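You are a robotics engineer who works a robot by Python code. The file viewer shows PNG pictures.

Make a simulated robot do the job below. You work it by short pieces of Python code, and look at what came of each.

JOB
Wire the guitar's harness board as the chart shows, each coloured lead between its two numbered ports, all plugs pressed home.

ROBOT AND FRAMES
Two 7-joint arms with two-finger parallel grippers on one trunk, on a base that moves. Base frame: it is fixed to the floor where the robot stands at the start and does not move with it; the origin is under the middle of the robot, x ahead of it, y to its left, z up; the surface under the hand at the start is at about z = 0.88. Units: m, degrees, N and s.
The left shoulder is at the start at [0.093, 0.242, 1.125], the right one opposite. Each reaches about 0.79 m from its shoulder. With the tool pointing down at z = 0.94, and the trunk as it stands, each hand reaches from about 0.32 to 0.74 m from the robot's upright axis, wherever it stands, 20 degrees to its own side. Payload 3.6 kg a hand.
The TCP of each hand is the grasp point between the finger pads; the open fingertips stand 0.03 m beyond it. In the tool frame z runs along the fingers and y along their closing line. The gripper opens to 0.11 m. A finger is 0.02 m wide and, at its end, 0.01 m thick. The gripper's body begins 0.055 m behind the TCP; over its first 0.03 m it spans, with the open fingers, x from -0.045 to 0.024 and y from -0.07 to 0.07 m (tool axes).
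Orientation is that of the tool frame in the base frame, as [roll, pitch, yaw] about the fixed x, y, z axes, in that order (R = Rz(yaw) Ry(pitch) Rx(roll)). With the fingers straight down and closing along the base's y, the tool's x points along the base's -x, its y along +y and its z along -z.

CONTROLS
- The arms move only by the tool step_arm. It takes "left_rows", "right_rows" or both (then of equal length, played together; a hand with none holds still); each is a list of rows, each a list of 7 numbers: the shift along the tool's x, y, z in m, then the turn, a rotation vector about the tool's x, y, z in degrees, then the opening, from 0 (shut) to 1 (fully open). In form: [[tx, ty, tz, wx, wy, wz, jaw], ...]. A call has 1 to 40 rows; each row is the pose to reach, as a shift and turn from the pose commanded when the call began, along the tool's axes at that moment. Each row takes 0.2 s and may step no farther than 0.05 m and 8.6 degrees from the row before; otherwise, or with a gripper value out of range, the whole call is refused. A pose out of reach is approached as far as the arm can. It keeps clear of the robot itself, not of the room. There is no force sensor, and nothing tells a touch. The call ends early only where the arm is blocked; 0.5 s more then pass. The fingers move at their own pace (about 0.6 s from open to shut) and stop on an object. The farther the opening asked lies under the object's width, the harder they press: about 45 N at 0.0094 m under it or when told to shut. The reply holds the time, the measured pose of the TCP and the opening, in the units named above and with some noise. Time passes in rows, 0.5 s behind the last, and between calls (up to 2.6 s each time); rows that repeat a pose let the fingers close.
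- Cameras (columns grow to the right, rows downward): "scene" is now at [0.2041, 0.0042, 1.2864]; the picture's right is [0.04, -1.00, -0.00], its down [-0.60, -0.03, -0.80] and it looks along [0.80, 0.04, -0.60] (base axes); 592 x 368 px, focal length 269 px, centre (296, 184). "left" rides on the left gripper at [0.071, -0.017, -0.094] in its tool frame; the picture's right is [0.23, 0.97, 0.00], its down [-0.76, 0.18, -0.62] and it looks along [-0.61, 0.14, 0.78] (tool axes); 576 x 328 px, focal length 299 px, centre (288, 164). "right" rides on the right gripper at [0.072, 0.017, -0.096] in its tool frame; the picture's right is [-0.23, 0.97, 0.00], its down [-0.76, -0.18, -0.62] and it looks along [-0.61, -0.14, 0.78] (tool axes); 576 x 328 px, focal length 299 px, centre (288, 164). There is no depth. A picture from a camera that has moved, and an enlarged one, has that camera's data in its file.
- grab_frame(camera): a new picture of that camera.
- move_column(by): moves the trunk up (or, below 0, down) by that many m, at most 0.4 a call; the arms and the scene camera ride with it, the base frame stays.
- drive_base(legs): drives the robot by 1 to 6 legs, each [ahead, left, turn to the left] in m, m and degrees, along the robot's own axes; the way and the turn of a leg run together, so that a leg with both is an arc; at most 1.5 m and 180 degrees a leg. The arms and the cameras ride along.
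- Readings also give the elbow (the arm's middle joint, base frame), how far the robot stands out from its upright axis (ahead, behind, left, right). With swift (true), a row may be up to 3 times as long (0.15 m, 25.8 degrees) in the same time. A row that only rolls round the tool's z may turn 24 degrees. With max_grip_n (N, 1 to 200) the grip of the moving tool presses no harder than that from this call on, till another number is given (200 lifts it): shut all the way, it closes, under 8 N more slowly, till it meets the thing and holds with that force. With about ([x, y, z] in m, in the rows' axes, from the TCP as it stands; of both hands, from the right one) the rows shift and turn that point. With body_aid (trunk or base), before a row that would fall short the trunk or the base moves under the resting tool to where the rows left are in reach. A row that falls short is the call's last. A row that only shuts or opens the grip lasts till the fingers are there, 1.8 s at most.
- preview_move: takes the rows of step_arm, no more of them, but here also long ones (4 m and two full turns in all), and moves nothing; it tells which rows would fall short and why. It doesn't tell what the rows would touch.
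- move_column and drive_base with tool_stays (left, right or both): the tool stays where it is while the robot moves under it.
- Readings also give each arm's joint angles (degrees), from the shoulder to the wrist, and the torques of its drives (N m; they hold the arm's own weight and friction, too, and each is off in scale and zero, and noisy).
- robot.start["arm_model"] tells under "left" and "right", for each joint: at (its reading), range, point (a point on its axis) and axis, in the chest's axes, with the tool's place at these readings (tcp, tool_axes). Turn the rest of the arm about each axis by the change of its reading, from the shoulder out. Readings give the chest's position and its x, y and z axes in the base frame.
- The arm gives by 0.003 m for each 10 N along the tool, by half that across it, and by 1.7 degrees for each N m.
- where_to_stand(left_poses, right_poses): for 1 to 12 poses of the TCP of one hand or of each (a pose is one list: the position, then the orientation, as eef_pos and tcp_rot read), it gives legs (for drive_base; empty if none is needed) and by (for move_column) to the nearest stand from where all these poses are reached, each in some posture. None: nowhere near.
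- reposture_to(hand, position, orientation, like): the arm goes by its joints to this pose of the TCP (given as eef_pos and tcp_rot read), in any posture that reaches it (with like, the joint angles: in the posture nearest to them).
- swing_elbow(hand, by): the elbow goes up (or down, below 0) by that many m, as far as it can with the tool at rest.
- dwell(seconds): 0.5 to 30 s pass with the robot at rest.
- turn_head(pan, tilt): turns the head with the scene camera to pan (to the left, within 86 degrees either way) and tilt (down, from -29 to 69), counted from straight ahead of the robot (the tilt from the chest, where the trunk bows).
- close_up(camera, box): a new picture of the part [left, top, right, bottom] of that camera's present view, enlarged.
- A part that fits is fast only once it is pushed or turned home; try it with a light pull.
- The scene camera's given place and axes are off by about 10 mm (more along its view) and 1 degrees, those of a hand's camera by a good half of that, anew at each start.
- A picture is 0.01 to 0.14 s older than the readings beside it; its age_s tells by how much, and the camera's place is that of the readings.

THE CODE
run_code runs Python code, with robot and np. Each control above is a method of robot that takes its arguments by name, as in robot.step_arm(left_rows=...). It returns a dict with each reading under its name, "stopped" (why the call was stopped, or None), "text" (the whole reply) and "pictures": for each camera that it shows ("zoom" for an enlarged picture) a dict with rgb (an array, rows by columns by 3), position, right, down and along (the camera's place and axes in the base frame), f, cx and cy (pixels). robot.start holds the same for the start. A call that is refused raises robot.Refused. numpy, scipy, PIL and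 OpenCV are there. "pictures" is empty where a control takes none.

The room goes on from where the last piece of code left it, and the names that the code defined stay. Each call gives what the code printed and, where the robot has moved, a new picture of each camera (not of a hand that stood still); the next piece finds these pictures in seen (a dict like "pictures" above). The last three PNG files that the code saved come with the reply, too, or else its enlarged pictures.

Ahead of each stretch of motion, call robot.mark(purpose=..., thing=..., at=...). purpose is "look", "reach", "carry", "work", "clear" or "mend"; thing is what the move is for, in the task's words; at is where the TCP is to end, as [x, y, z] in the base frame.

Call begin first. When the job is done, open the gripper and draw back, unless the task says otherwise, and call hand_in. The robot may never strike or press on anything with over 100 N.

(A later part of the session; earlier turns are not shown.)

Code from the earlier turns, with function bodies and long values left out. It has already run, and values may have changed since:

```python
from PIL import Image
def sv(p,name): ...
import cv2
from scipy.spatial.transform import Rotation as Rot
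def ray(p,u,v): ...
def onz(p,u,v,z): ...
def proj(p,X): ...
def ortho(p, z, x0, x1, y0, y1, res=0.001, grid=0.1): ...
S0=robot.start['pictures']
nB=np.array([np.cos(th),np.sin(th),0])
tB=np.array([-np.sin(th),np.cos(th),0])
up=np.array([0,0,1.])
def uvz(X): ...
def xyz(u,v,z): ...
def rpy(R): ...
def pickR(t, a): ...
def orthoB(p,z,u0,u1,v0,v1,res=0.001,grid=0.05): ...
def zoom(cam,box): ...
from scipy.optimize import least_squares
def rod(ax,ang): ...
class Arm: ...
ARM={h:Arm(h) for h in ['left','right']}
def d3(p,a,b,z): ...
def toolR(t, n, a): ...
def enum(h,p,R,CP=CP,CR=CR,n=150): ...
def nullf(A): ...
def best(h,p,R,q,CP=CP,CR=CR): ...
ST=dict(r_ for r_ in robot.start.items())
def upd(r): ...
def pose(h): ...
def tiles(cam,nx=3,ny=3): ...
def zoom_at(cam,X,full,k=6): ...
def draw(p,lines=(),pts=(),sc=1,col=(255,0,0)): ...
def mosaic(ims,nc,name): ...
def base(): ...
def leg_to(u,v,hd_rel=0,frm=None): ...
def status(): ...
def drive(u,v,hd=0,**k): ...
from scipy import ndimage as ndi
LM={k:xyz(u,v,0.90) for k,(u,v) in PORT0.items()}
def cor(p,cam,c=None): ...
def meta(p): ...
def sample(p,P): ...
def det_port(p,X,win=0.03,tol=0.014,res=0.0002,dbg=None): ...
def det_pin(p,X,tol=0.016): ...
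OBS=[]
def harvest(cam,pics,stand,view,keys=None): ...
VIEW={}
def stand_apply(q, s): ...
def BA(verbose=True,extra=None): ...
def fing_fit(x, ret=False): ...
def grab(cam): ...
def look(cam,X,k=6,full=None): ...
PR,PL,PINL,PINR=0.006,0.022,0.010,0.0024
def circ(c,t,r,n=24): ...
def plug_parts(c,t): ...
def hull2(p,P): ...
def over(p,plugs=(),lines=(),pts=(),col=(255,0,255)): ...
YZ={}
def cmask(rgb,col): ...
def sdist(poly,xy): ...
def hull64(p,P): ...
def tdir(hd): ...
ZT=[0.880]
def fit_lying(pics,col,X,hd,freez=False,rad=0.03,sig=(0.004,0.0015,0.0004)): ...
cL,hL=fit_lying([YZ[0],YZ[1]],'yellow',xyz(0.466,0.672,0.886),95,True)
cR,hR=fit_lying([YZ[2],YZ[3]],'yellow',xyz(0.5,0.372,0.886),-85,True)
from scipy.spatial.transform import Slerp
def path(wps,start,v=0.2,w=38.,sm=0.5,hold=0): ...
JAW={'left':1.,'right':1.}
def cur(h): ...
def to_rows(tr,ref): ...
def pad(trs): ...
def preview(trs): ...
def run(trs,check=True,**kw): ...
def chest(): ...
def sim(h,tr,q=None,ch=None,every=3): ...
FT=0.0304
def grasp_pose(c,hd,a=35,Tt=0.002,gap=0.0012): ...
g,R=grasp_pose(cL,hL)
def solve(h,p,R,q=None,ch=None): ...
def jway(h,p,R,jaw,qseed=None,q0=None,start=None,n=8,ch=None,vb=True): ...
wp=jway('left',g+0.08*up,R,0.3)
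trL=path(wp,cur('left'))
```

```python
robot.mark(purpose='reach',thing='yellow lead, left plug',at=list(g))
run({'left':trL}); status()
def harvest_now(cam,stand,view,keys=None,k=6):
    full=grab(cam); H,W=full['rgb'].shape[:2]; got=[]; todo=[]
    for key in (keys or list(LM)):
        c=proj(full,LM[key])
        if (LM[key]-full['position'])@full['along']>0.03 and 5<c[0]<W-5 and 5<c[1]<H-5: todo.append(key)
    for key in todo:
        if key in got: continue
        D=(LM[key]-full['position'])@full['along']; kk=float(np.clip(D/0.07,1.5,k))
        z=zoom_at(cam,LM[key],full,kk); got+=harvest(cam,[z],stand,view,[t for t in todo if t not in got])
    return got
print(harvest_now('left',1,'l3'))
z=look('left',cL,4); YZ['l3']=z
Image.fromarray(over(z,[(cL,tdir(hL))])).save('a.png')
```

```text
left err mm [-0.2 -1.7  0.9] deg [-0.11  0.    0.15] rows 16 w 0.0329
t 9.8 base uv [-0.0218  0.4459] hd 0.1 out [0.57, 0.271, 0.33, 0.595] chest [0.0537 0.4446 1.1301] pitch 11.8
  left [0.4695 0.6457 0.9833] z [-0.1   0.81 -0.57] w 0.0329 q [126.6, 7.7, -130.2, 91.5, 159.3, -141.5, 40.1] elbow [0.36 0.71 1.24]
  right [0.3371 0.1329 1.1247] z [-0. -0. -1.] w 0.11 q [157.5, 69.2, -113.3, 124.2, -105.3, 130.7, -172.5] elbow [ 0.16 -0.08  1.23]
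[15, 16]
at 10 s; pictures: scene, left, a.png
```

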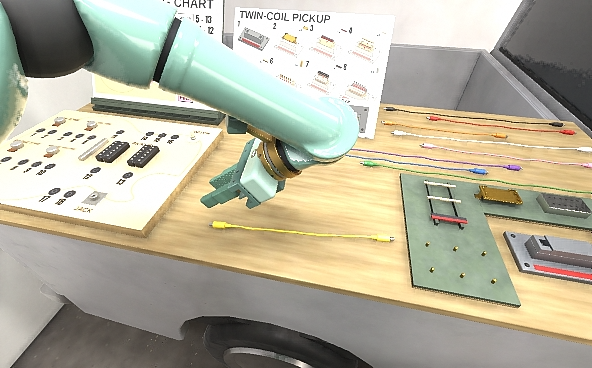

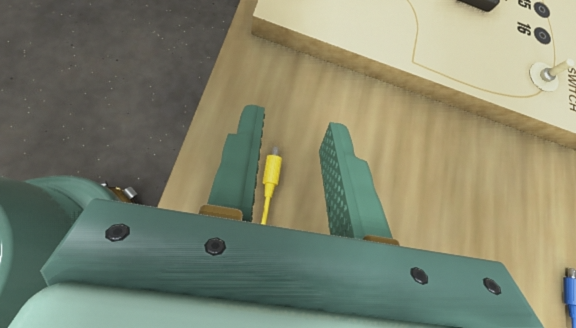

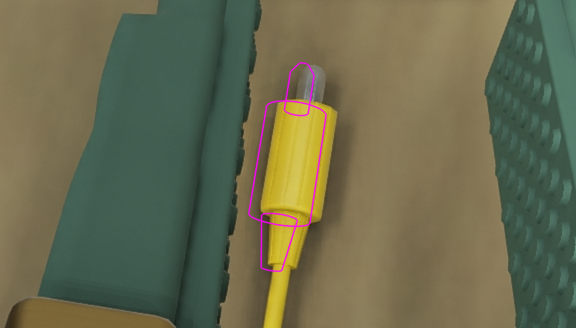

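```python
def plug_parts(c,t,PR_=None,PL_=None):
    r=PR_ or PR; L=PL_ or PL
    return [np.vstack([circ(c+t*L/2,t,r),circ(c-t*L/2,t,r)]),np.vstack([circ(c-t*L/2,t,0.0036),circ(c-t*(L/2+0.010),t,0.0025)]),
            np.vstack([circ(c+t*L/2,t,PINR)]+[circ(c+t*(L/2+PINL-PINR+PINR*np.sin(a)),t,PINR*np.cos(a)) for a in (0,0.5,1.0,1.45)])]
def plug_sd(p,c,t,xy,r=None,L=None):
    pr=plug_parts(c,t,r,L); stub=np.vstack([circ(c-t*0.02,t,0.0015,8),circ(c-t*0.04,t,0.0015,8)])
    return np.minimum(np.minimum(sdist(hull64(p,pr[0]),xy),sdist(hull64(p,pr[1]),xy)),sdist(hull64(p,stub),xy))
def fit_lying(pics,col,X,hd,freez=False,rad=0.024,sig=(0.004,0.0015,0.0003),shape=False,z=None):
    x=np.r_[uvz(X)[:2],hd/1000,z or ZT[0]+PR,PR,PL]; fr=[0,1,2]+([3] if freez else [])+([4,5] if shape else [])
    for sg in sig:
        D=[]
        for p in pics:
            c=xyz(x[0],x[1],x[3]); s=p['f']/((c-p['position'])@p['along']); m=cv2.GaussianBlur(cmask(p['rgb'],col),(0,0),max(0.7,sg*s*0.8)); cc=proj(p,c)
            st=max(1,int(s*(0.001 if sg>0.001 else 0.0004))); yy,xx=np.mgrid[0:m.shape[0]:st,0:m.shape[1]:st]; k=np.hypot(xx-cc[0],yy-cc[1])<(rad+2*sg)*s
            D.append((p,np.stack([xx[k],yy[k]],1)+0.5,m[yy[k],xx[k]],max(0.7,sg*s*0.8)*0.58))
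        def res(yv):
            y=x.copy(); y[fr]=yv; c=xyz(y[0],y[1],y[3]); t=tdir(y[2]*1000)
            return np.concatenate([1/(1+np.exp(np.clip(plug_sd(p,c,t,xy,*((y[4],y[5]) if sg<0.001 else (PR,PL)))/w,-30,30)))-m for p,xy,m,w in D])
        x[fr]=least_squares(res,x[fr],x_scale=0.001,max_nfev=25).x
    if shape: print('r,L',x[4:])
    return xyz(x[0],x[1],x[3]),x[2]*1000
def recor(p): return cor(p['raw'],p['cam'])
def add_plug_obs(key,p,col,X,hd,stand,view):
    c,h_=fit_lying([p],col,X,hd); LM.setdefault(key,c.copy()); OBS.append(dict(cam=p['cam'],p=meta(p['raw']),k=key,px=proj(p,c),stand=stand,view=view)); return c,h_
c,h_=fit_lying([YZ['l3']],'yellow',cL,hL,shape=True); print(uvz(c),h_)
YZ['s3']=look('scene',cL)
for nm,key,X,hd,view in [(0,'yL',cL,hL,'s2'),(1,'yL',cL,hL,'l2'),('l3','yL',cL,hL,'l3'),(2,'yR',cR,hR,'s2'),(3,'yR',cR,hR,'r2')]:
    c,h_=add_plug_obs(key,YZ[nm],'yellow',X,hd,1,view); print(nm,uvz(c),h_)
s=BA(extra=fing_fit); print('finger',fing_fit(s.x,True)); print(uvz(LM['yL']),uvz(LM['yR'])); print({k:np.r_[v[:3]*1e3,np.degrees(v[3:])].round(2) for k,v in VIEW.items()})
z=recor(YZ['l3']); c,h_=fit_lying([z],'yellow',cL,hL,z=LM['yL'][2]); print(uvz(c),h_)
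mosaic([over(z,[(c,tdir(h_))]),zoom('scene',[180,90,370,230])['rgb']],2,'a.png')
```

```text
r,L [0.0061 0.0219]
[0.4688 0.6711 0.882 ] 97.04600910333076
0 [0.4665 0.67   0.882 ] 96.71388092457534
1 [0.4667 0.6705 0.882 ] 97.27304145019441
l3 [0.4688 0.6711 0.882 ] 97.04140565486233
2 [0.5027 0.3733 0.882 ] -82.61487842746814
3 [0.5029 0.3732 0.882 ] -83.18620639419578
n 72 rms 0.11 ZB 0.8978 +- 0.0017
scene [ 0.2 -1.5  6.1] [ 0.03  0.04 -0.56] sd [0.9 1.3 1. ] [0.09 0.1  0.11]
left [ -2.4  -2.6 -13.5] [ 0.05  0.21 -0.32] sd [0.4 0.8 1.2] [0.12 0.1  0.12]
right [-2.9 -6.9  4.5] [-0.2  -0.41 -0.37] sd [0.7 1.  1.3] [0.25 0.22 0.14]
bad []
finger [0.0302 0.0095 0.0547]
[0.4688 0.6718 0.8796] [0.5038 0.3734 0.8809]
{'l1': array([ 0.03, -0.11, -0.05,  0.03,  0.02,  0.03]), 'l2': array([-0.04,  0.09,  0.06, -0.03, -0.02, -0.02]), 'r2': array([-0.02,  0.02,  0.  , -0.01, -0.01, -0.01]), 's0': array([-0.03,  0.02, -0.01, -0.01, -0.01,  0.  ]), 's1': array([ 0.09, -0.04,  0.02,  0.01,  0.02, -0.02]), 's2': array([-0.09,  0.04, -0.01, -0.01, -0.02,  0.02]), 'l3': array([-0.05, -0.01, -0.01,  0.01, -0.01, -0.01])}
[0.4688 0.6717 0.8796] 97.0185381134377
at 10 s; pictures: a.png
```

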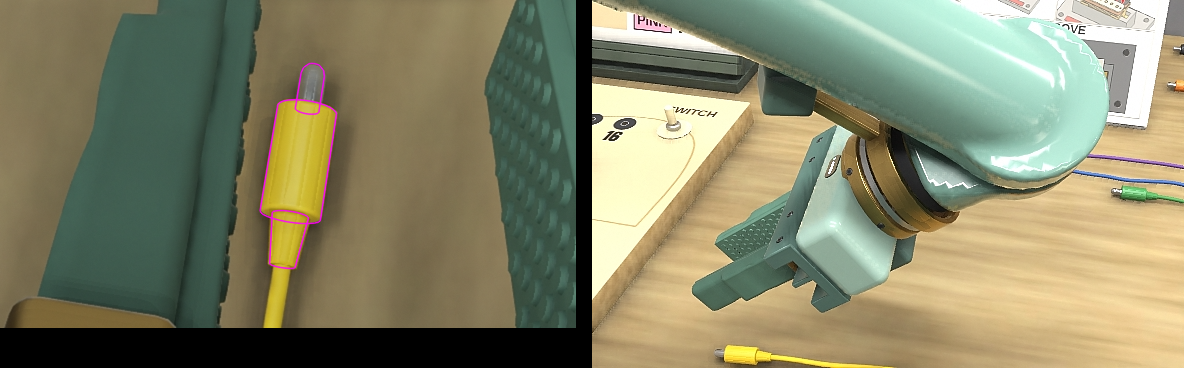

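```python
ZT[0]=0.8743; cL=LM['yL'].copy(); cL[2]=ZT[0]+PR; hL=97.0
g,R=grasp_pose(cL,hL)
run({'left':path([(g+0.015*up,R,0.25)],cur('left'),v=0.12)})
z=look('left',cL,3); YZ['l4']=z
c,h_=add_plug_obs('yL',z,'yellow',cL,hL,1,'l4'); print(uvz(c),h_)
print(harvest_now('left',1,'l4'))
c,h_=fit_lying([z],'yellow',cL,hL,shape=True); 
s=BA(extra=fing_fit); print(uvz(LM['yL']),uvz(LM['yR']))
def finger_lines(h,w=None):
    p,R=pose(h); w=(ST[h+'_width'] if w is None else w)/2
    return [np.array([[0.0095,s*w,-0.02],[0.0095,s*w,FT],[-0.0095,s*w,FT],[-0.0095,s*w,-0.02]])@R.T+p for s in(-1,1)]
zs=look('scene',cL)
mosaic([over(recor(z),[(LM['yL'],tdir(hL))],finger_lines('left')),over(zs,[(LM['yL'],tdir(hL))],finger_lines('left'))],2,'a.png')
```

```text
left err mm [ 0.1  0.3 -1.1] deg [ 0.11  0.1  -0.29] rows 6 w 0.028
[0.4694 0.6712 0.8803] 97.14228654316989
[]
r,L [0.0061 0.0222]
n 73 rms 0.12 ZB 0.8975 +- 0.0016
scene [ 0.2 -1.3  6.3] [ 0.05  0.04 -0.55] sd [0.9 1.2 1. ] [0.09 0.1  0.11]
left [ -2.4  -2.8 -13.2] [ 0.02  0.21 -0.32] sd [0.4 0.7 1.2] [0.11 0.1  0.12]
right [-2.8 -7.   4.7] [-0.22 -0.43 -0.37] sd [0.7 0.9 1.2] [0.24 0.22 0.14]
bad []
[0.4692 0.672  0.8791] [0.5041 0.3734 0.8805]
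at 12 s; pictures: scene, left, a.png
```

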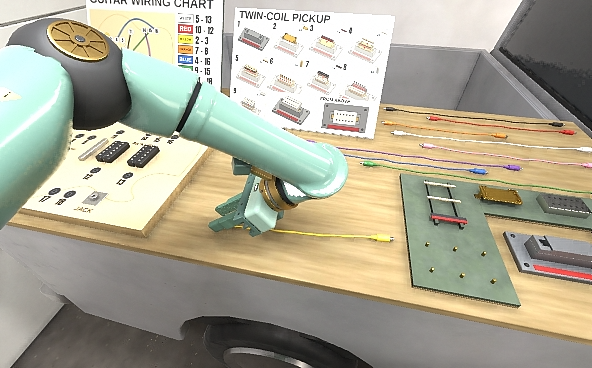

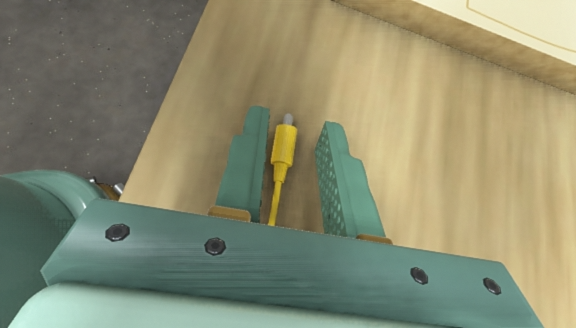

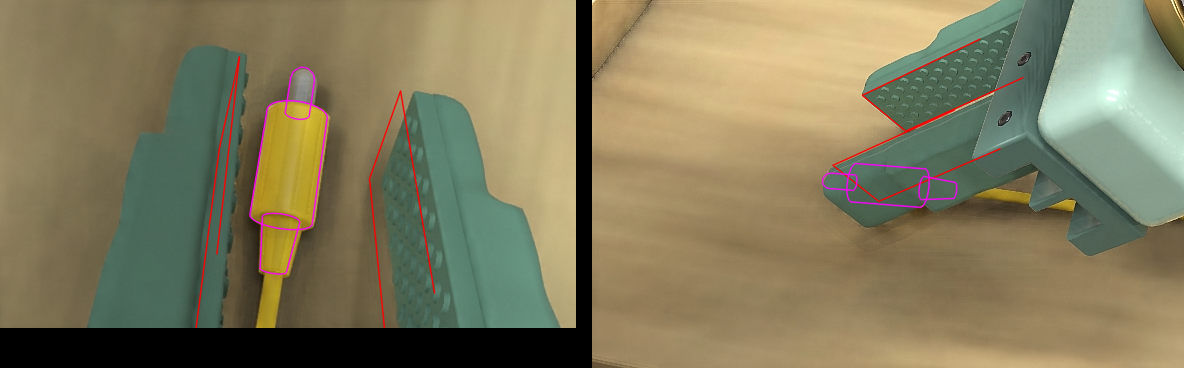

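```python
MOUNT={}
for h in ['left','right']:
    p=np.array(robot.start[h+'_eef_pos']); R=Rot.from_euler('xyz',robot.start[h+'_tcp_rot'],degrees=True).as_matrix(); m=S0[h]
    MOUNT[h]=(R.T@(m['position']-p),R.T@np.stack([m['right'],m['down'],m['along']],1))
def tool_of(pic,h=None):
    m=pic.get('raw',pic); h=h or pic['cam']; R=Rot.from_matrix(np.stack([m['right'],m['down'],m['along']],1)@MOUNT[h][1].T).as_matrix()
    return m['position']-R@MOUNT[h][0],R
p1,R1=tool_of(YZ['l4']); p0,R0=pose('left'); print((p1-p0)*1e3,np.degrees(Rot.from_matrix(R0.T@R1).as_rotvec()))
r=robot.grab_frame(camera='left'); print(r['text']); print({k:v for k,v in r.items() if k not in('pictures','text')})
z=look('left',cL,3); p1,R1=tool_of(z); print((p1-p0)*1e3,np.degrees(Rot.from_matrix(R0.T@R1).as_rotvec()))
for nm in ['l3','l4']:
    p1,R1=tool_of(YZ[nm]); print(nm,uvz(p1))
Image.fromarray(draw(z,finger_lines('left'),sc=2)).save('a.png')
```

```text
[ 1.585  -0.4672  1.8903] [-0.0475  0.0692  0.1545]
taken
{'stopped': None, 'taken': ''}
[ 1.585  -0.4672  1.8903] [-0.0475  0.0692  0.1545]
l3 [0.4709 0.6463 0.9835]
l4 [0.4733 0.6494 0.9165]
at 12 s; pictures: a.png
```

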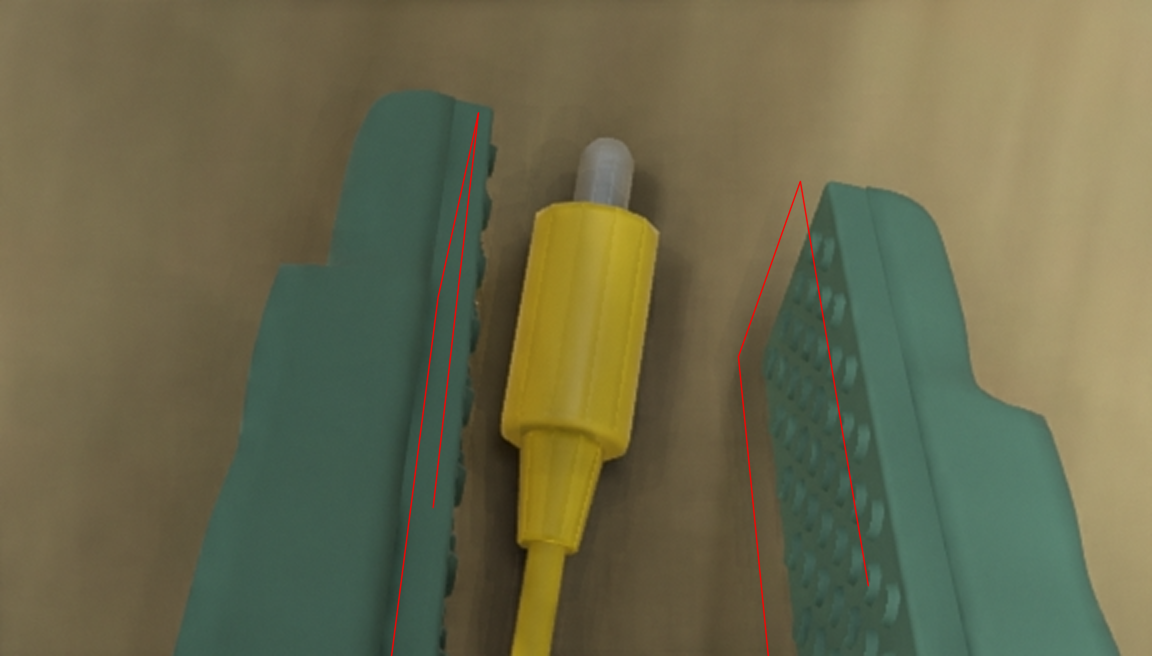

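```python
LOG=[]
def cur(h):
    p,R=tool_of(grab(h)); return (p,R,JAW[h])
def finger_lines(h,w=None):
    p,R,_=cur(h); w=(ST[h+'_width'] if w is None else w)/2
    return [np.array([[0.0095,s*w,-0.02],[0.0095,s*w,FT],[-0.0095,s*w,FT],[-0.0095,s*w,-0.02]])@R.T+p for s in(-1,1)]
def run(trs,check=True,ref=None,quiet=False,**kw):
    trs,n=pad(trs)
    if check:
        t=preview(trs)
        if 'would fall short' in t: print('PREVIEW:',t); return False
    ref=dict(ref or {h:cur(h) for h in trs})
    for i in range(0,n,40):
        r=upd(robot.step_arm(**{h+'_rows':to_rows(t[i:i+40],ref[h]) for h,t in trs.items()},**kw)); LOG.append(r)
        for h,t in trs.items(): ref[h]=t[min(i+39,n-1)]; JAW[h]=ref[h][2]
        if r['stopped']: print('STOPPED',r['stopped']); print(r['text']); return False
    if not quiet:
      for h,t in trs.items():
        p,R,_=cur(h); print(h,'err mm',(uvz(p-t[-1][0])*1e3).round(1),'(reading',(uvz(pose(h)[0]-t[-1][0])*1e3).round(1),') deg',np.degrees(Rot.from_matrix(t[-1][1].T@R).as_rotvec()).round(2),'rows',n,'w',ST[h+'_width'])
    return True
ZT[0]=0.874
cL,hL=fit_lying([look('left',cL,3)],'yellow',cL,hL,sig=(0.0003,)); print(uvz(cL),hL)
g,R=grasp_pose(cL,hL)
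tr=path([(g,R,0.25)],cur('left'),v=0.06); tr+=[(g,R,0.0)]
run({'left':tr}); print(LOG[-1]['pictures'].keys())
z=look('left',cL,3); zs=look('scene',cL)
mosaic([over(z,[(cL,tdir(hL))],finger_lines('left')),over(zs,[(cL,tdir(hL))],finger_lines('left'))],2,'a.png')
```

```text
[0.4694 0.6715 0.88  ] 97.11171626026395
left err mm [-2.  -0.1  2.6] (reading [-2.1 -0.5  3.3] ) deg [ 0.08  0.36 -0.03] rows 5 w 0.0101
dict_keys([])
at 13 s; pictures: scene, left, a.png
```

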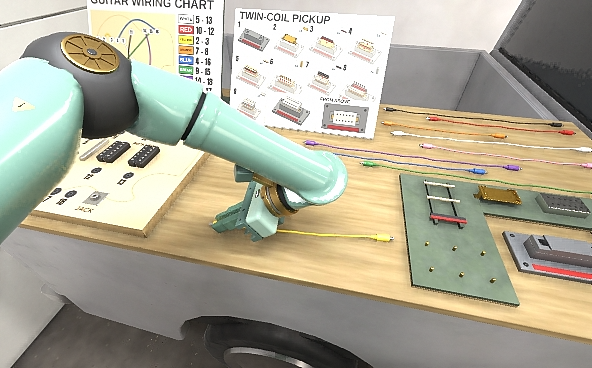

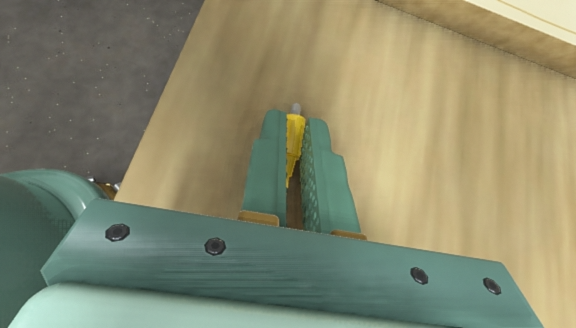

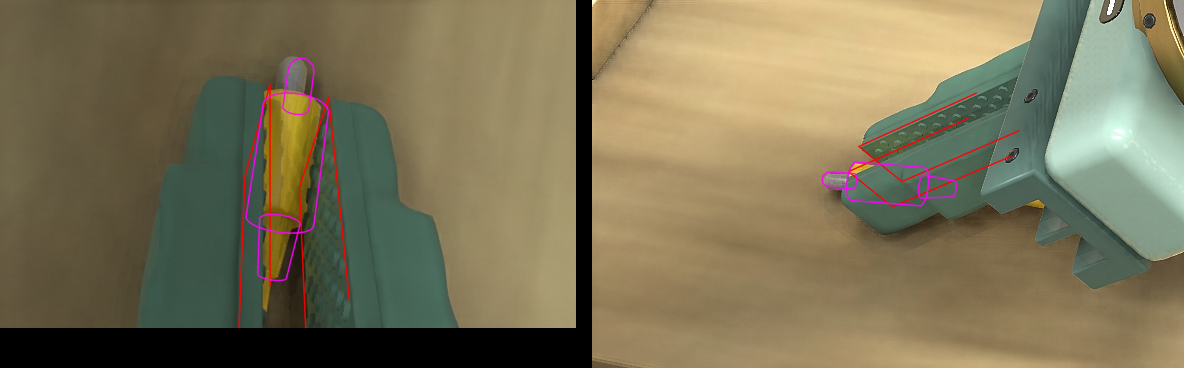

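```python
print(LOG[-1]['text'])
def fkpose(h,r=None):
    r=r or ST; p,R=ARM[h].fk(r[h+'_joint angles']); cr=np.array(r['chest axes']).T; return cr@p+np.array(r['chest position']),cr@R
print(uvz(fkpose('left')[0]),uvz(pose('left')[0]),uvz(cur('left')[0]),uvz(g))
# gravity model from the start reading: compare the Jacobian of a vertical force
def jac(h,r=None):
    r=r or ST; p,R,P,A=ARM[h].fk(r[h+'_joint angles'],True); cr=np.array(r['chest axes']).T
    return (cr@np.cross(A,p-P).T)
print('torque per 10 N up',(jac('left').T@np.array([0,0,10.])).round(2))
zs=look('scene',cL); Image.fromarray(draw(zs,sc=2)).save('a.png')
```

```text
time: 13.0
left_eef_pos: [0.6499, 0.4679, 0.9037]
left_tcp_rot: [179.8, -55.3, 79.0]
left_width: 0.0101
left_joint angles: [114.1, 7.6, -129.8, 87.5, 148.5, -137.9, 41.4]
left_joint torques: [12.19, -0.15, 4.09, -1.74, -0.46, 0.74, 0.14]
left_elbow: [0.586, 0.5516, 1.1757]
right_eef_pos: [0.3609, 0.0193, 1.125]
right_tcp_rot: [-180.0, -0.1, 161.7]
right_width: 0.11
right_joint angles: [157.3, 69.2, -113.3, 124.3, -105.3, 130.5, -172.4]
right_joint torques: [8.7, -7.32, 5.54, -3.63, 0.09, 0.21, -0.08]
right_elbow: [0.1269, -0.129, 1.233]
left joints allow a turn about the tool's z of: [230.0, -150.0]
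trunk travel left (down, up): [-0.242, 0.521]
robot x, y, heading: [0.1192, 0.4302, -18.2]
stands out: [0.57, 0.271, 0.331, 0.595]
chest position: [0.1902, 0.4055, 1.1309]
chest axes: [[0.9299, -0.3074, -0.2021], [0.314, 0.9494, 0.0005], [0.1917, -0.0639, 0.9794]]
head pan, tilt: [11.9, 42.1]
[0.4699 0.6481 0.9043] [0.4701 0.6483 0.9037] [0.4702 0.6487 0.903 ] [0.4722 0.6488 0.9004]
torque per 10 N up [ 3.98  0.08  0.9  -0.61 -0.29 -1.02 -0.  ]
at 13 s; pictures: a.png
```

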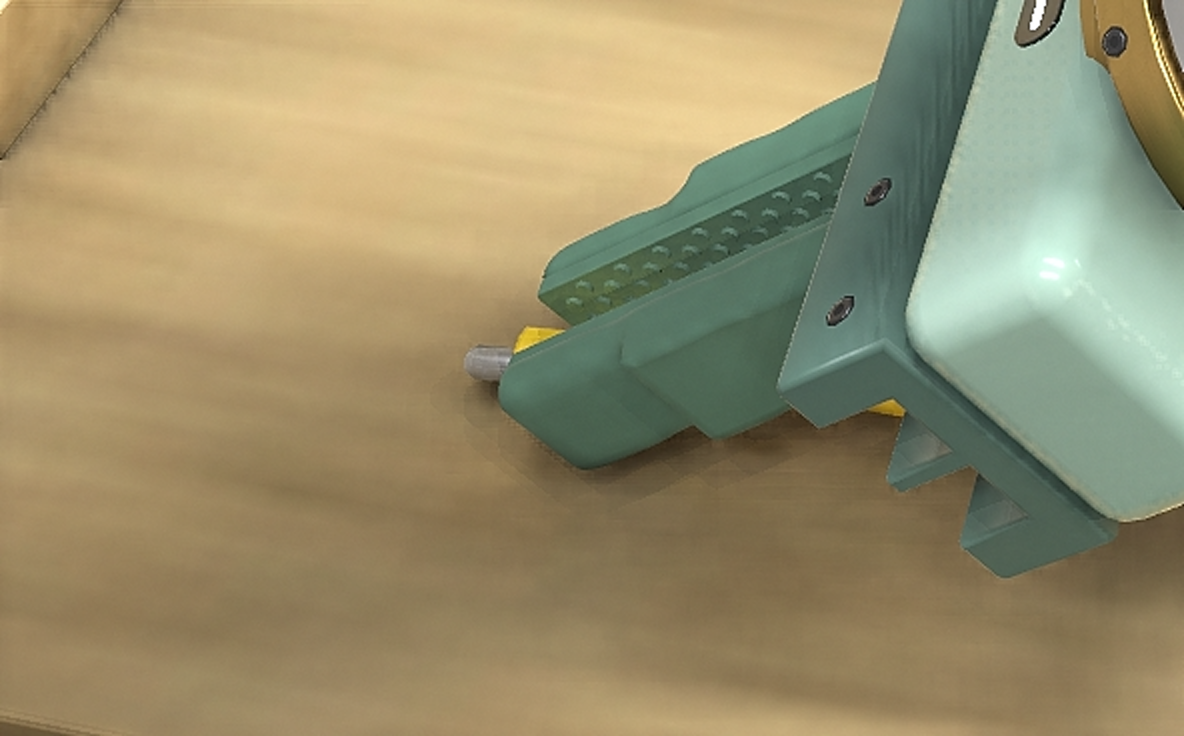

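```python
def insR(az,a=35): return toolR(-up,-tdir(az),a)     # az: where the fingers point, in bench axes
st=cur('left'); tq0=np.array(ST['left_joint torques'])
R1=insR(-35); p1=xyz(0.52,0.51,1.17)-0.025*R1[:,2]
w0=(st[0]+0.04*up,st[1],0.0)
q0,_,_=solve('left',w0[0],w0[1])
wp=[w0]+jway('left',p1,R1,0.0,q0=q0,start=w0)
trL=path(wp,st,v=0.15)
print(np.array([np.r_[uvz(t[0]),uvz(t[1]@np.array([np.sin(.611),0,np.cos(.611)]))] for t in trL]).round(2)[::2])
robot.mark(purpose='carry',thing='yellow lead',at=list(p1))
run({'left':trL}); status()
```

```text
left goal q [ 118.   31.  -69.  102.  122. -107.   72.] margin 42 err 0.0
[[ 0.47  0.65  0.91 -0.13  0.99  0.01]
 [ 0.47  0.64  0.94 -0.14  0.99 -0.05]
 [ 0.47  0.61  0.96 -0.17  0.95 -0.24]
 [ 0.48  0.58  0.98 -0.2   0.87 -0.45]
 [ 0.49  0.55  1.01 -0.2   0.75 -0.63]
 [ 0.49  0.53  1.05 -0.18  0.59 -0.79]
 [ 0.5   0.52  1.09 -0.14  0.4  -0.91]
 [ 0.51  0.52  1.14 -0.07  0.19 -0.98]
 [ 0.51  0.52  1.18 -0.01  0.02 -1.  ]]
left err mm [-0.9  2.  -3.2] (reading [-0.1  1.7 -3.1] ) deg [ 0.06 -0.21 -0.14] rows 18 w 0.0101
t 16.9 base uv [-0.0218  0.4459] hd 0.1 out [0.557, 0.271, 0.459, 0.595] chest [0.0541 0.4458 1.1283] pitch 11.8
  left [0.5081 0.5199 1.1874] z [ 0.47 -0.33 -0.82] w 0.0101 q [129.3, 34.4, -83.6, 102.7, 123.9, -92.3, 65.6] elbow [0.31 0.84 1.26]
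  right [0.3372 0.1334 1.1247] z [-0. -0. -1.] w 0.11 q [157.7, 69.2, -113.2, 124.1, -105.3, 130.9, -172.6] elbow [ 0.16 -0.08  1.23]
at 17 s; pictures: scene, left
```

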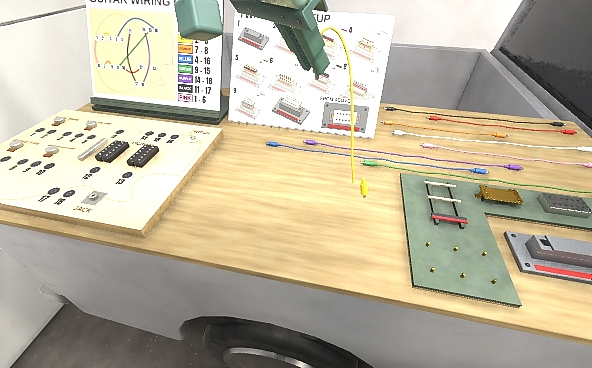

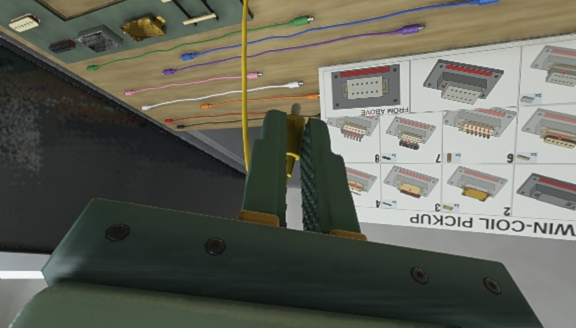

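```python
print(tq0,ST['left_joint torques'])
p,R,_=cur('left'); a=np.radians(35); tt=np.array([np.sin(a),0,np.cos(a)]); nn_=np.array([np.cos(a),0,-np.sin(a)])
c0=np.array([0,0,FT])-0.002*tt-0.003*nn_
zl=look('left',p+R@c0,4); zs=look('scene',p+R@c0,4)
ims=[over(zl,[(p+R@c0,R@tt)],finger_lines('left')),over(zs,[(p+R@c0,R@tt)],finger_lines('left'))]
for i in range(4):
    z=zoom('scene',[300,140,420,215]); ims.append(z['rgb']); print(z['age_s'])
mosaic(ims,2,'a.png')
```

```text
[12.19 -0.15  4.09 -1.74 -0.46  0.74  0.14] [14.44, -1.3, 6.84, -2.38, -0.39, 0.23, 0.08]
0.084
0.085
0.108
0.085
at 21 s; pictures: a.png
```

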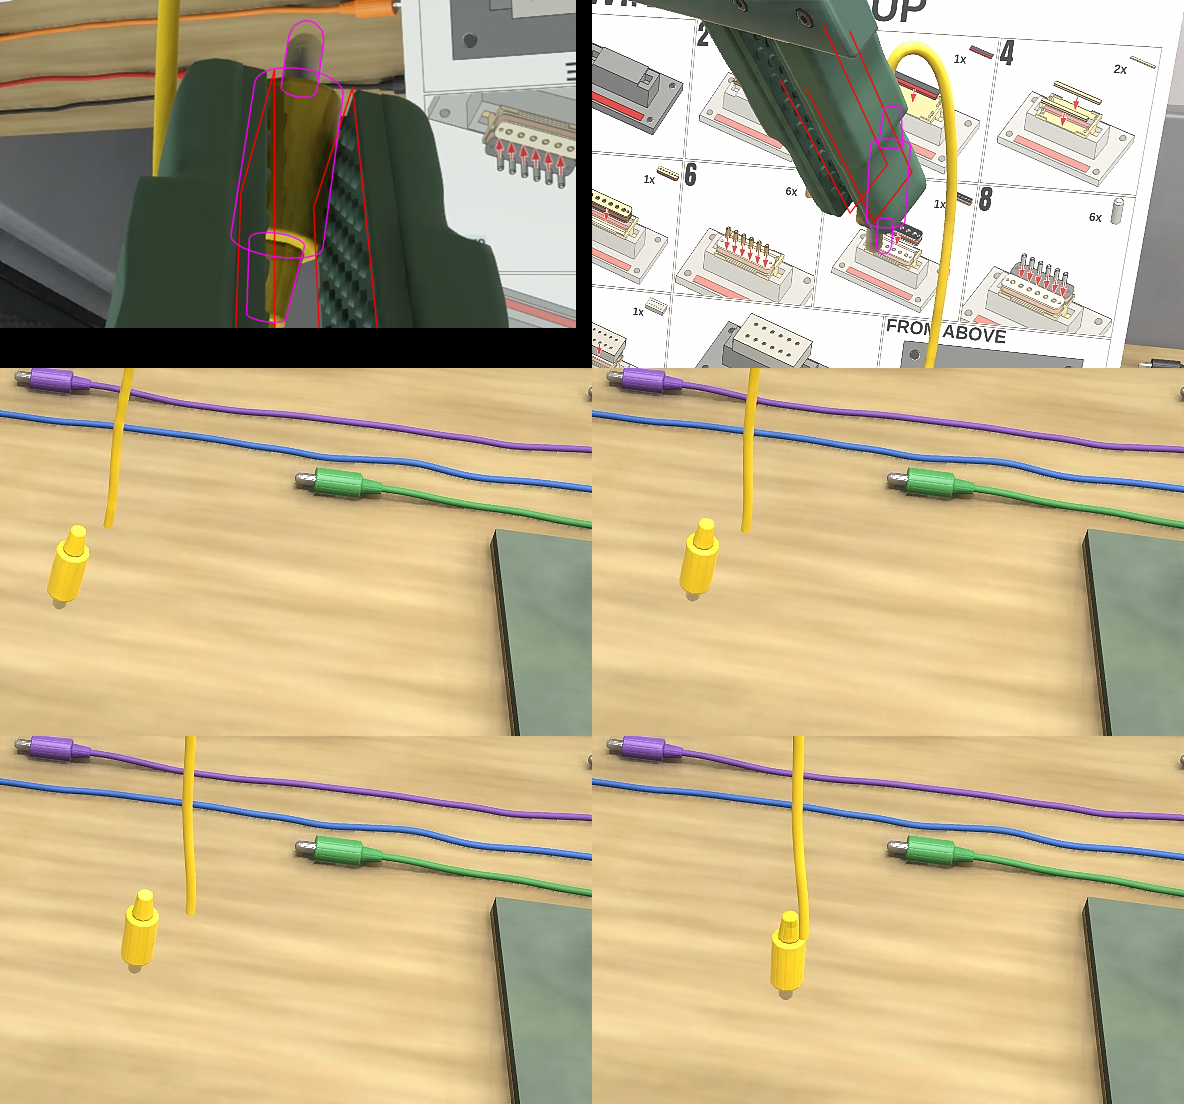

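```python
def blob(p,col,near=None,minw=8):
    m=ndi.binary_opening(cmask(p['rgb'],col)>0,structure=np.ones((minw,minw))); lab,n=ndi.label(m)
    if n==0: return None
    i=np.argmax(ndi.sum(m,lab,range(1,n+1)))+1; yy,xx=np.nonzero(lab==i); return np.array([xx.mean(),yy.mean()])+0.5
tk=np.array([blob(zoom('scene',[300,140,420,215]),'yellow',minw=16) for i in range(30)])
print(tk.round(0).T)
p,R,_=cur('left')
zl=look('left',p+R@c0,4); zs=look('scene',p+R@c0,6)
Image.fromarray(np.hstack([cv2.resize(np.asarray(zl['rgb'])[:,120:470],None,fx=2,fy=2,interpolation=cv2.INTER_CUBIC),cv2.resize(np.asarray(zs['rgb'])[:328,120:470],None,fx=2,fy=2,interpolation=cv2.INTER_CUBIC)])).save('a.png')
```

```text
[[110. 177.  98.  90. 170. 116.  92. 156. 151.  93. 112. 161. 146. 142. 139. 136. 135. 135. 135. 135. 135. 135. 135. 135. 135. 135. 135. 135. 135. 135.]
 [203. 244. 261. 216. 228. 266. 218. 215. 263. 249. 212. 240. 257. 253. 250. 248. 248. 248. 248. 248. 248. 248. 248. 248. 248. 248. 248. 248. 248. 248.]]
at 28 s; pictures: a.png
```

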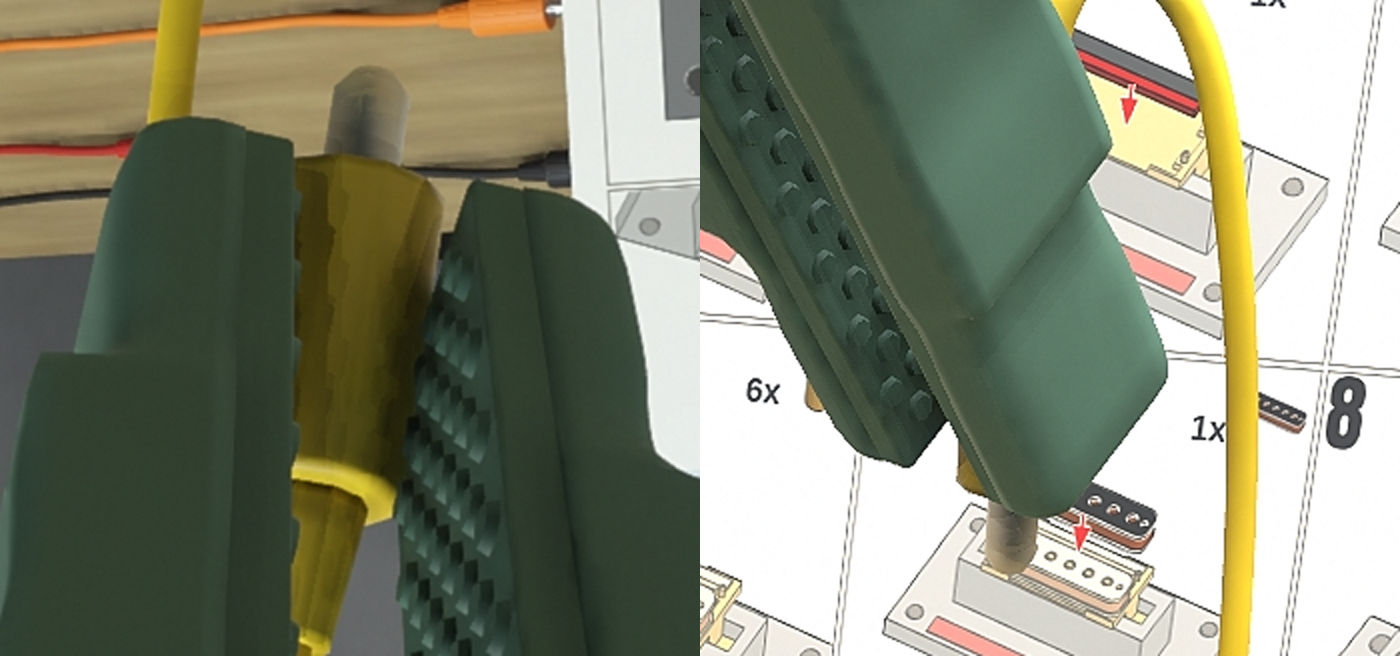

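```python
def tri(obs):
    A=np.zeros((3,3)); b=np.zeros(3)
    for p,px in obs:
        o,d=ray(p,*px); M=np.eye(3)-np.outer(d,d); A+=M; b+=M@o
    X=np.linalg.solve(A,b); return X,[np.linalg.norm(np.cross(X-ray(p,*px)[0],ray(p,*px)[1])) for p,px in obs]
X,e=tri([(zl,(305,52.5)),(zs,(275,274.5))]); p,R=tool_of(zl); Xt=R.T@(X-p)-[0,0,FT]; print('pin centre rel fingertip: t,n,y',(Xt@tt*1e3).round(1),(Xt@nn_*1e3).round(1),(Xt[1]*1e3).round(1),np.array(e)*1e3)
print('pin width -> dist', 4.8e-3*zl['f']/38.5, 'tri dist',(X-zl['position'])@zl['along'])
full=grab('scene'); zb=cor(zoom('scene',[290,150,388.7,211.3]),'scene'); zc=cor(zoom('scene',[280,10,400,210]),'scene'); fl=grab('left')
mosaic([zb['rgb'],zc['rgb'],fl['rgb'],grab('right')['rgb']],2,'a.png')
print(blob(zb,'yellow',minw=18))
```

```text
pin centre rel fingertip: t,n,y 13.6 1.6 -0.5 [1.3162 1.3162]
pin width -> dist 0.1489994805194805 tri dist 0.1576557394948915
[223.3366 241.5089]
at 28 s; pictures: a.png
```

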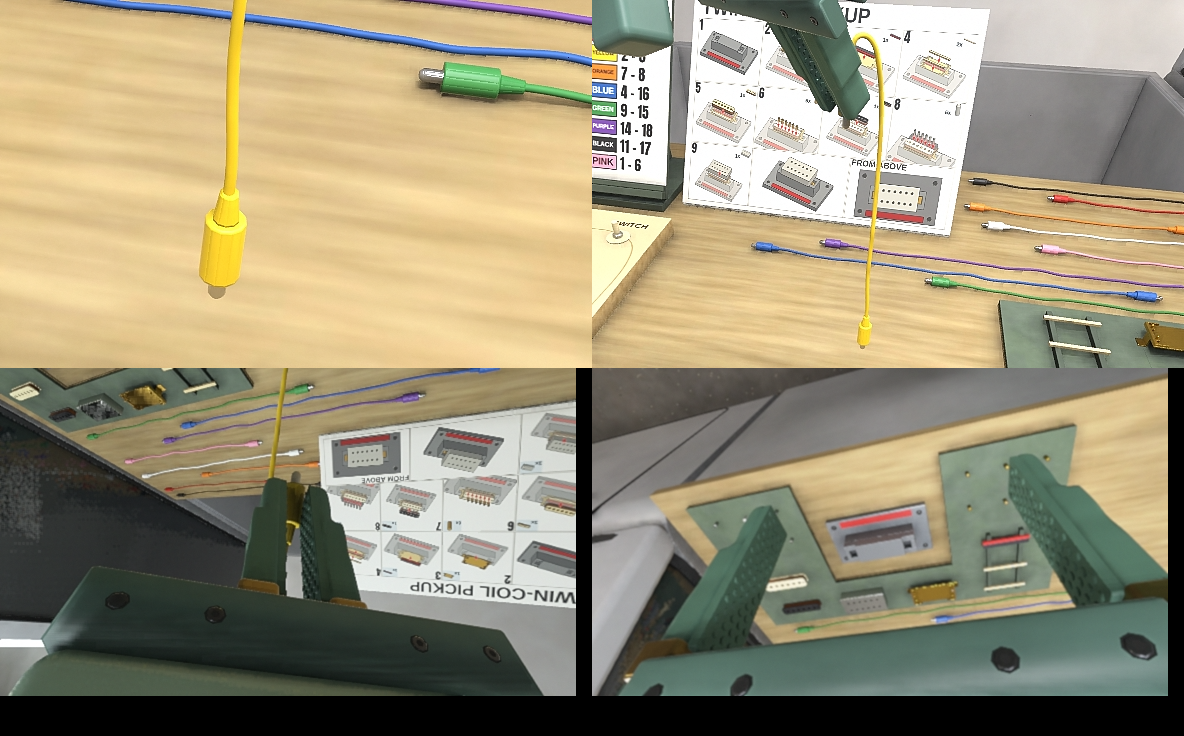

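```python
def fit_free(pics,col,X,t,sig=(0.003,0.001,0.0003),rad=0.022,wt=0.3,valid=None):
    t=t/np.linalg.norm(t); a=np.cross(t,[0.3,0.5,0.81]); a/=np.linalg.norm(a); b=np.cross(t,a); x=np.r_[X,0,0]
    def tv(y): v=t+y[3]*30*a+y[4]*30*b; return v/np.linalg.norm(v)
    for sg in sig:
        D=[]
        for p in pics:
            c=x[:3]; s=p['f']/((c-p['position'])@p['along']); m=cv2.GaussianBlur(cmask(p['rgb'],col),(0,0),max(0.7,sg*s*0.8)); cc=proj(p,c)
            st=max(1,int(s*(0.001 if sg>0.001 else 0.0004))); yy,xx=np.mgrid[0:m.shape[0]:st,0:m.shape[1]:st]; k=np.hypot(xx-cc[0],yy-cc[1])<(rad+2*sg)*s
            D.append((p,np.stack([xx[k],yy[k]],1)+0.5,m[yy[k],xx[k]],max(0.7,sg*s*0.8)*0.58))
        x0=x.copy()
        def res(y):
            r=[1/(1+np.exp(np.clip(plug_sd(p,y[:3],tv(y),xy,PR+0.0001,PL+0.0002)/w,-30,30)))-m for p,xy,m,w in D]
            return np.concatenate(r+[wt*y[3:]*30/0.05,(y[:3]-x0[:3])/(0.002 if sg>0.001 else 0.05)])
        x=least_squares(res,x,x_scale=0.001,max_nfev=30).x
    return x[:3],tv(x)
o,d=ray(zb,223.3,245); X=o+d*0.461/(d@zb['along'])
cB,tBd=fit_free([zb],'yellow',X,-up,wt=2); print(uvz(cB),uvz(tBd))
Image.fromarray(over(zb,[(cB,tBd)])).save('a.png')
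def air_pose(c,az,a=35,Tt=0.001,Tn=-0.001,t=-up):
    n=-tdir(az); n=n-(n@t)*t; n/=np.linalg.norm(n); R=toolR(t,n,a); return c+Tt*t+Tn*n-FT*R[:,2],R
for az in [-20,0,15,30,45]:
    g,R=air_pose(cB,az); q,e,m=solve('right',g,R); print(az,q.round(0),round(m),round(e,4))
```

```text
[0.5404 0.4829 0.9396] [-0.0341  0.0016 -0.9994]
-20 [ 120.   -4. -111.   87. -134.   98.  -96.] 19 0.0
0 [ 121.    3. -111.   97. -134.   84. -104.] 26 0.0
15 [ 120.   10. -111.  102. -134.   74. -114.] 30 0.0
30 [ 118.   15. -109.  103. -130.   65. -128.] 34 0.0
45 [ 120.   18. -112.  102. -116.   51. -145.] 27 0.0
at 28 s; pictures: a.png
```

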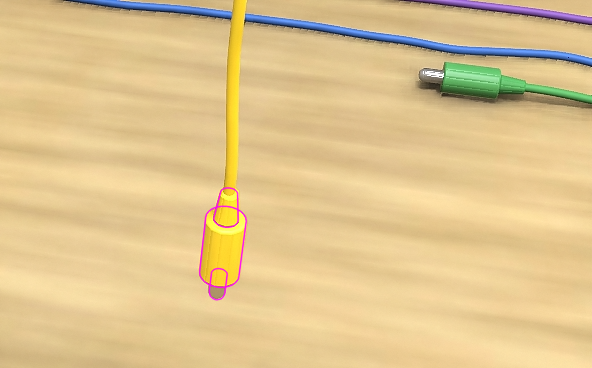

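```python
azB=28
g,R=air_pose(cB,azB); hv=g-0.045*tdir(azB)
trR=path(jway('right',hv,R,0.35),cur('right'),v=0.2)
print(np.array([uvz(t[0]) for t in trR]).round(2)[::2])
robot.mark(purpose='reach',thing='yellow lead, free plug',at=list(g))
run({'right':trR}); status()
zr=look('right',cB,4); zs=look('scene',cB)
mosaic([over(zr,[(cB,tBd)]),over(zs,[(cB,tBd)])],2,'a.png')
```

```text
right goal q [ 120.   19. -110.  115. -135.   69. -120.] margin 29 err 0.0
[[0.34 0.14 1.12]
 [0.39 0.16 1.11]
 [0.45 0.2  1.08]
 [0.49 0.26 1.05]
 [0.5  0.33 1.02]
 [0.5  0.4  0.99]
 [0.49 0.45 0.97]]
right err mm [ 1.9  0.6 -2.2] (reading [ 1.2  0.9 -1. ] ) deg [ 0.01  0.19 -0.  ] rows 14 w 0.0389
t 31.3 base uv [-0.0218  0.4459] hd 0.1 out [0.557, 0.271, 0.46, 0.385] chest [0.0543 0.446  1.1283] pitch 11.9
  left [0.5081 0.5198 1.1874] z [ 0.47 -0.34 -0.82] w 0.0101 q [129.2, 34.6, -83.5, 102.9, 123.6, -92.0, 65.6] elbow [0.32 0.84 1.25]
  right [0.4874 0.455  0.9625] z [ 0.5   0.27 -0.82] w 0.0389 q [113.2, 20.5, -102.9, 114.2, -139.9, 76.9, -126.5] elbow [0.37 0.12 1.18]
at 31 s; pictures: scene, right, a.png
```

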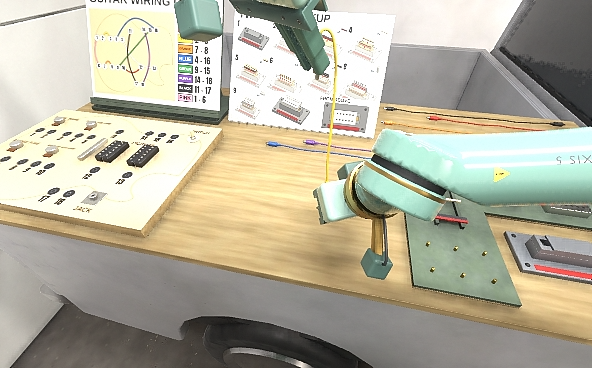

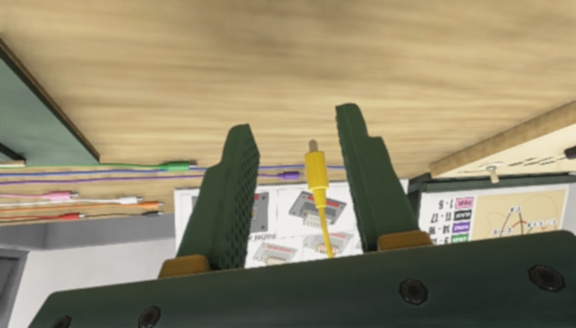

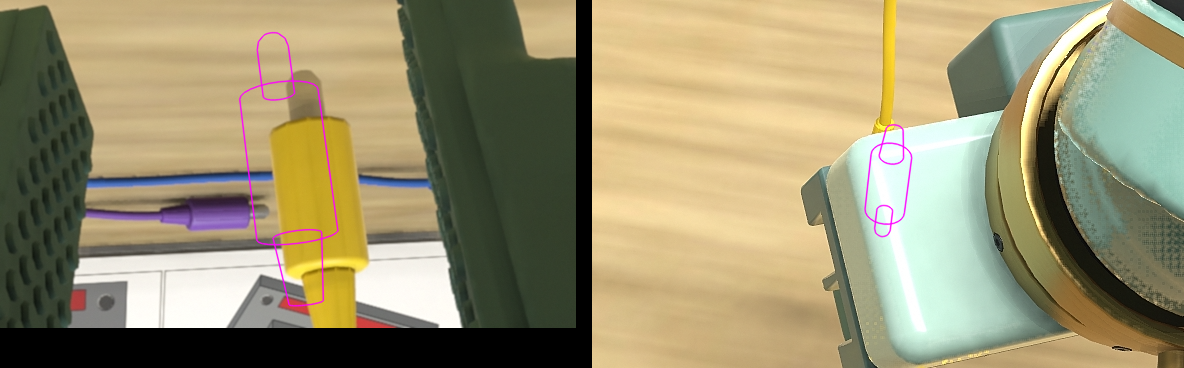

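```python
X=cB+np.array([0,0.004,0.005]); t_=tBd
for i in range(5):
    zr=look('right',X,4); X,t_=fit_free([zr],'yellow',X,t_,wt=1); print(uvz(X),uvz(t_),uvz(tool_of(zr)[0]),zr['age_s'])
Image.fromarray(over(zr,[(X,t_)],finger_lines('right'))).save('a.png')
```

```text
[0.5412 0.4873 0.9451] [-0.0591 -0.0014 -0.9983] [0.488  0.4547 0.9613] 0.088
[0.5411 0.4873 0.9451] [-0.0478  0.0035 -0.9989] [0.488  0.4547 0.9613] 0.088
[0.5412 0.4873 0.9451] [-0.0559 -0.0003 -0.9984] [0.488  0.4547 0.9613] 0.088
[0.5411 0.4873 0.9451] [-0.0528  0.0016 -0.9986] [0.488  0.4547 0.9613] 0.088
[0.5411 0.4873 0.9451] [-0.0599 -0.0015 -0.9982] [0.488  0.4547 0.9613] 0.088
at 31 s; pictures: a.png
```

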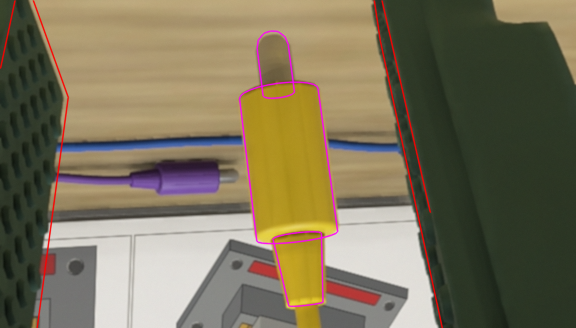

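```python
cB,tBd=X,t_
g,R=air_pose(cB,azB,Tt=0.002)
run({'right':path([(g,R,0.3)],cur('right'),v=0.1)})
def inhand(h,X,t,pic):
    p,R=tool_of(pic); d=R.T@(X-p)-[0,0,FT]; tl=R.T@t
    print(h,'plug centre from fingertip t,n,y mm',(np.array([d@tt,d@nn_,d[1]])*1e3).round(1),'a',np.degrees(np.arctan2(tl[0],tl[2])).round(1),'side',np.degrees(np.arcsin(tl[1])).round(1))
    return R.T@(X-p),tl
for i in range(3):
    zr=look('right',X,3.5); X,t_=fit_free([zr],'yellow',X,t_,wt=1); print(uvz(X),uvz(t_)); inhand('right',X,t_,zr)
Image.fromarray(over(zr,[(X,t_)],finger_lines('right'))).save('a.png')
```

```text
right err mm [-0.3  0.2  0.9] (reading [ 0.1 -0.5  2.2] ) deg [ 0.1   0.13 -0.03] rows 5 w 0.0331
[0.5441 0.4883 0.9437] [-0.0968  0.0072 -0.9953]
right plug centre from fingertip t,n,y mm [ 0.3 -2.3 -0.8] a 39.6 side 3.1
[0.5453 0.4887 0.9431] [-0.1045  0.0087 -0.9945]
right plug centre from fingertip t,n,y mm [ 0.9 -3.5 -1. ] a 39.9 side 3.3
[0.5463 0.489  0.9425] [-0.1285  0.0025 -0.9917]
right plug centre from fingertip t,n,y mm [ 1.5 -4.6 -1.1] a 41.3 side 3.7
at 33 s; pictures: scene, right, a.png
```

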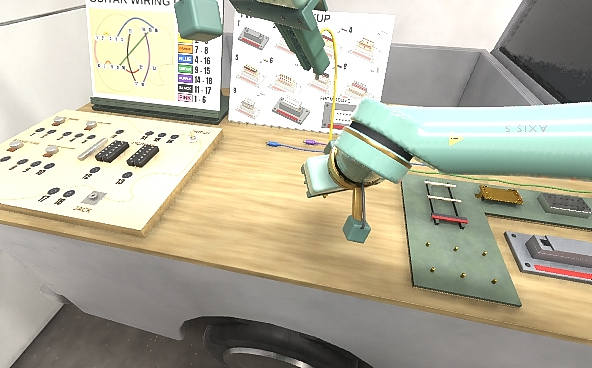

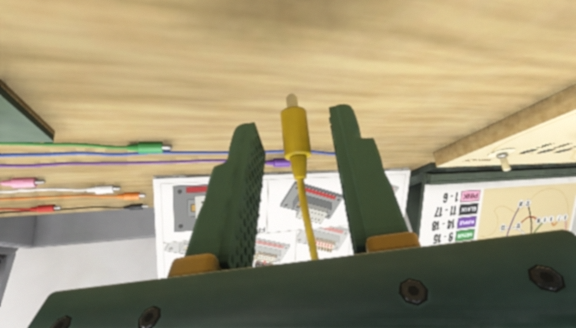

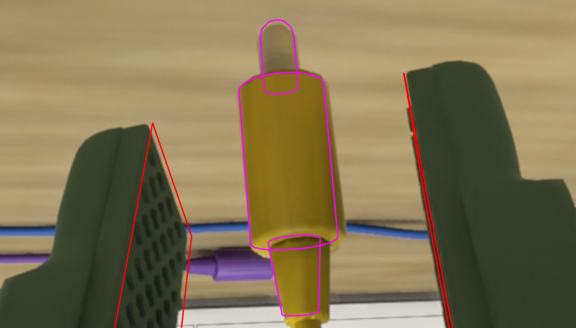

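```python
def cmask(rgb,col):
    hsv=cv2.cvtColor(cv2.GaussianBlur(np.asarray(rgb).astype('uint8'),(3,3),0),cv2.COLOR_RGB2HSV).astype(int); H,S,V=hsv[...,0],hsv[...,1],hsv[...,2]
    m={'yellow':(H>=19)&(H<=36)&(S>150)&(V>45),'orange':(H>=6)&(H<=24)&(S>170)&(V>45),'red':((H<6)|(H>171))&(S>130)&(V>35),'blue':(H>=98)&(H<=120)&(S>110)&(V>30),
       'green':(H>=48)&(H<=76)&(S>125)&(V>30),'purple':(H>=124)&(H<=155)&(S>70),'pink':((H>=150)|(H<6))&(S>25)&(S<150)&(V>60),'white':(S<45)&(V>110),'black':(V<70)&(S<90)}[col]
    return ndi.binary_fill_holes(ndi.binary_closing(m,iterations=2)).astype('float32')
X,t_=cB,tBd
for i in range(3):
    zr=look('right',X,3.2); X,t_=fit_free([zr],'yellow',X,t_,wt=1); print(uvz(X),uvz(t_)); inhand('right',X,t_,zr)
mosaic([over(zr,[(X,t_)],finger_lines('right')),np.dstack([cmask(zr['rgb'],'yellow')*255]*3).astype('uint8')],2,'a.png')
```

```text
[0.5415 0.4875 0.9451] [-0.0398  0.0111 -0.9991]
right plug centre from fingertip t,n,y mm [-1.   0.3 -0.2] a 36.6 side 1.7
[0.5415 0.4875 0.9451] [-0.026   0.0172 -0.9995]
right plug centre from fingertip t,n,y mm [-1.1  0.4 -0.2] a 35.7 side 1.7
[0.5415 0.4875 0.9451] [-0.0226  0.0184 -0.9996]
right plug centre from fingertip t,n,y mm [-1.1  0.3 -0.2] a 35.5 side 1.6
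at 33 s; pictures: a.png
```

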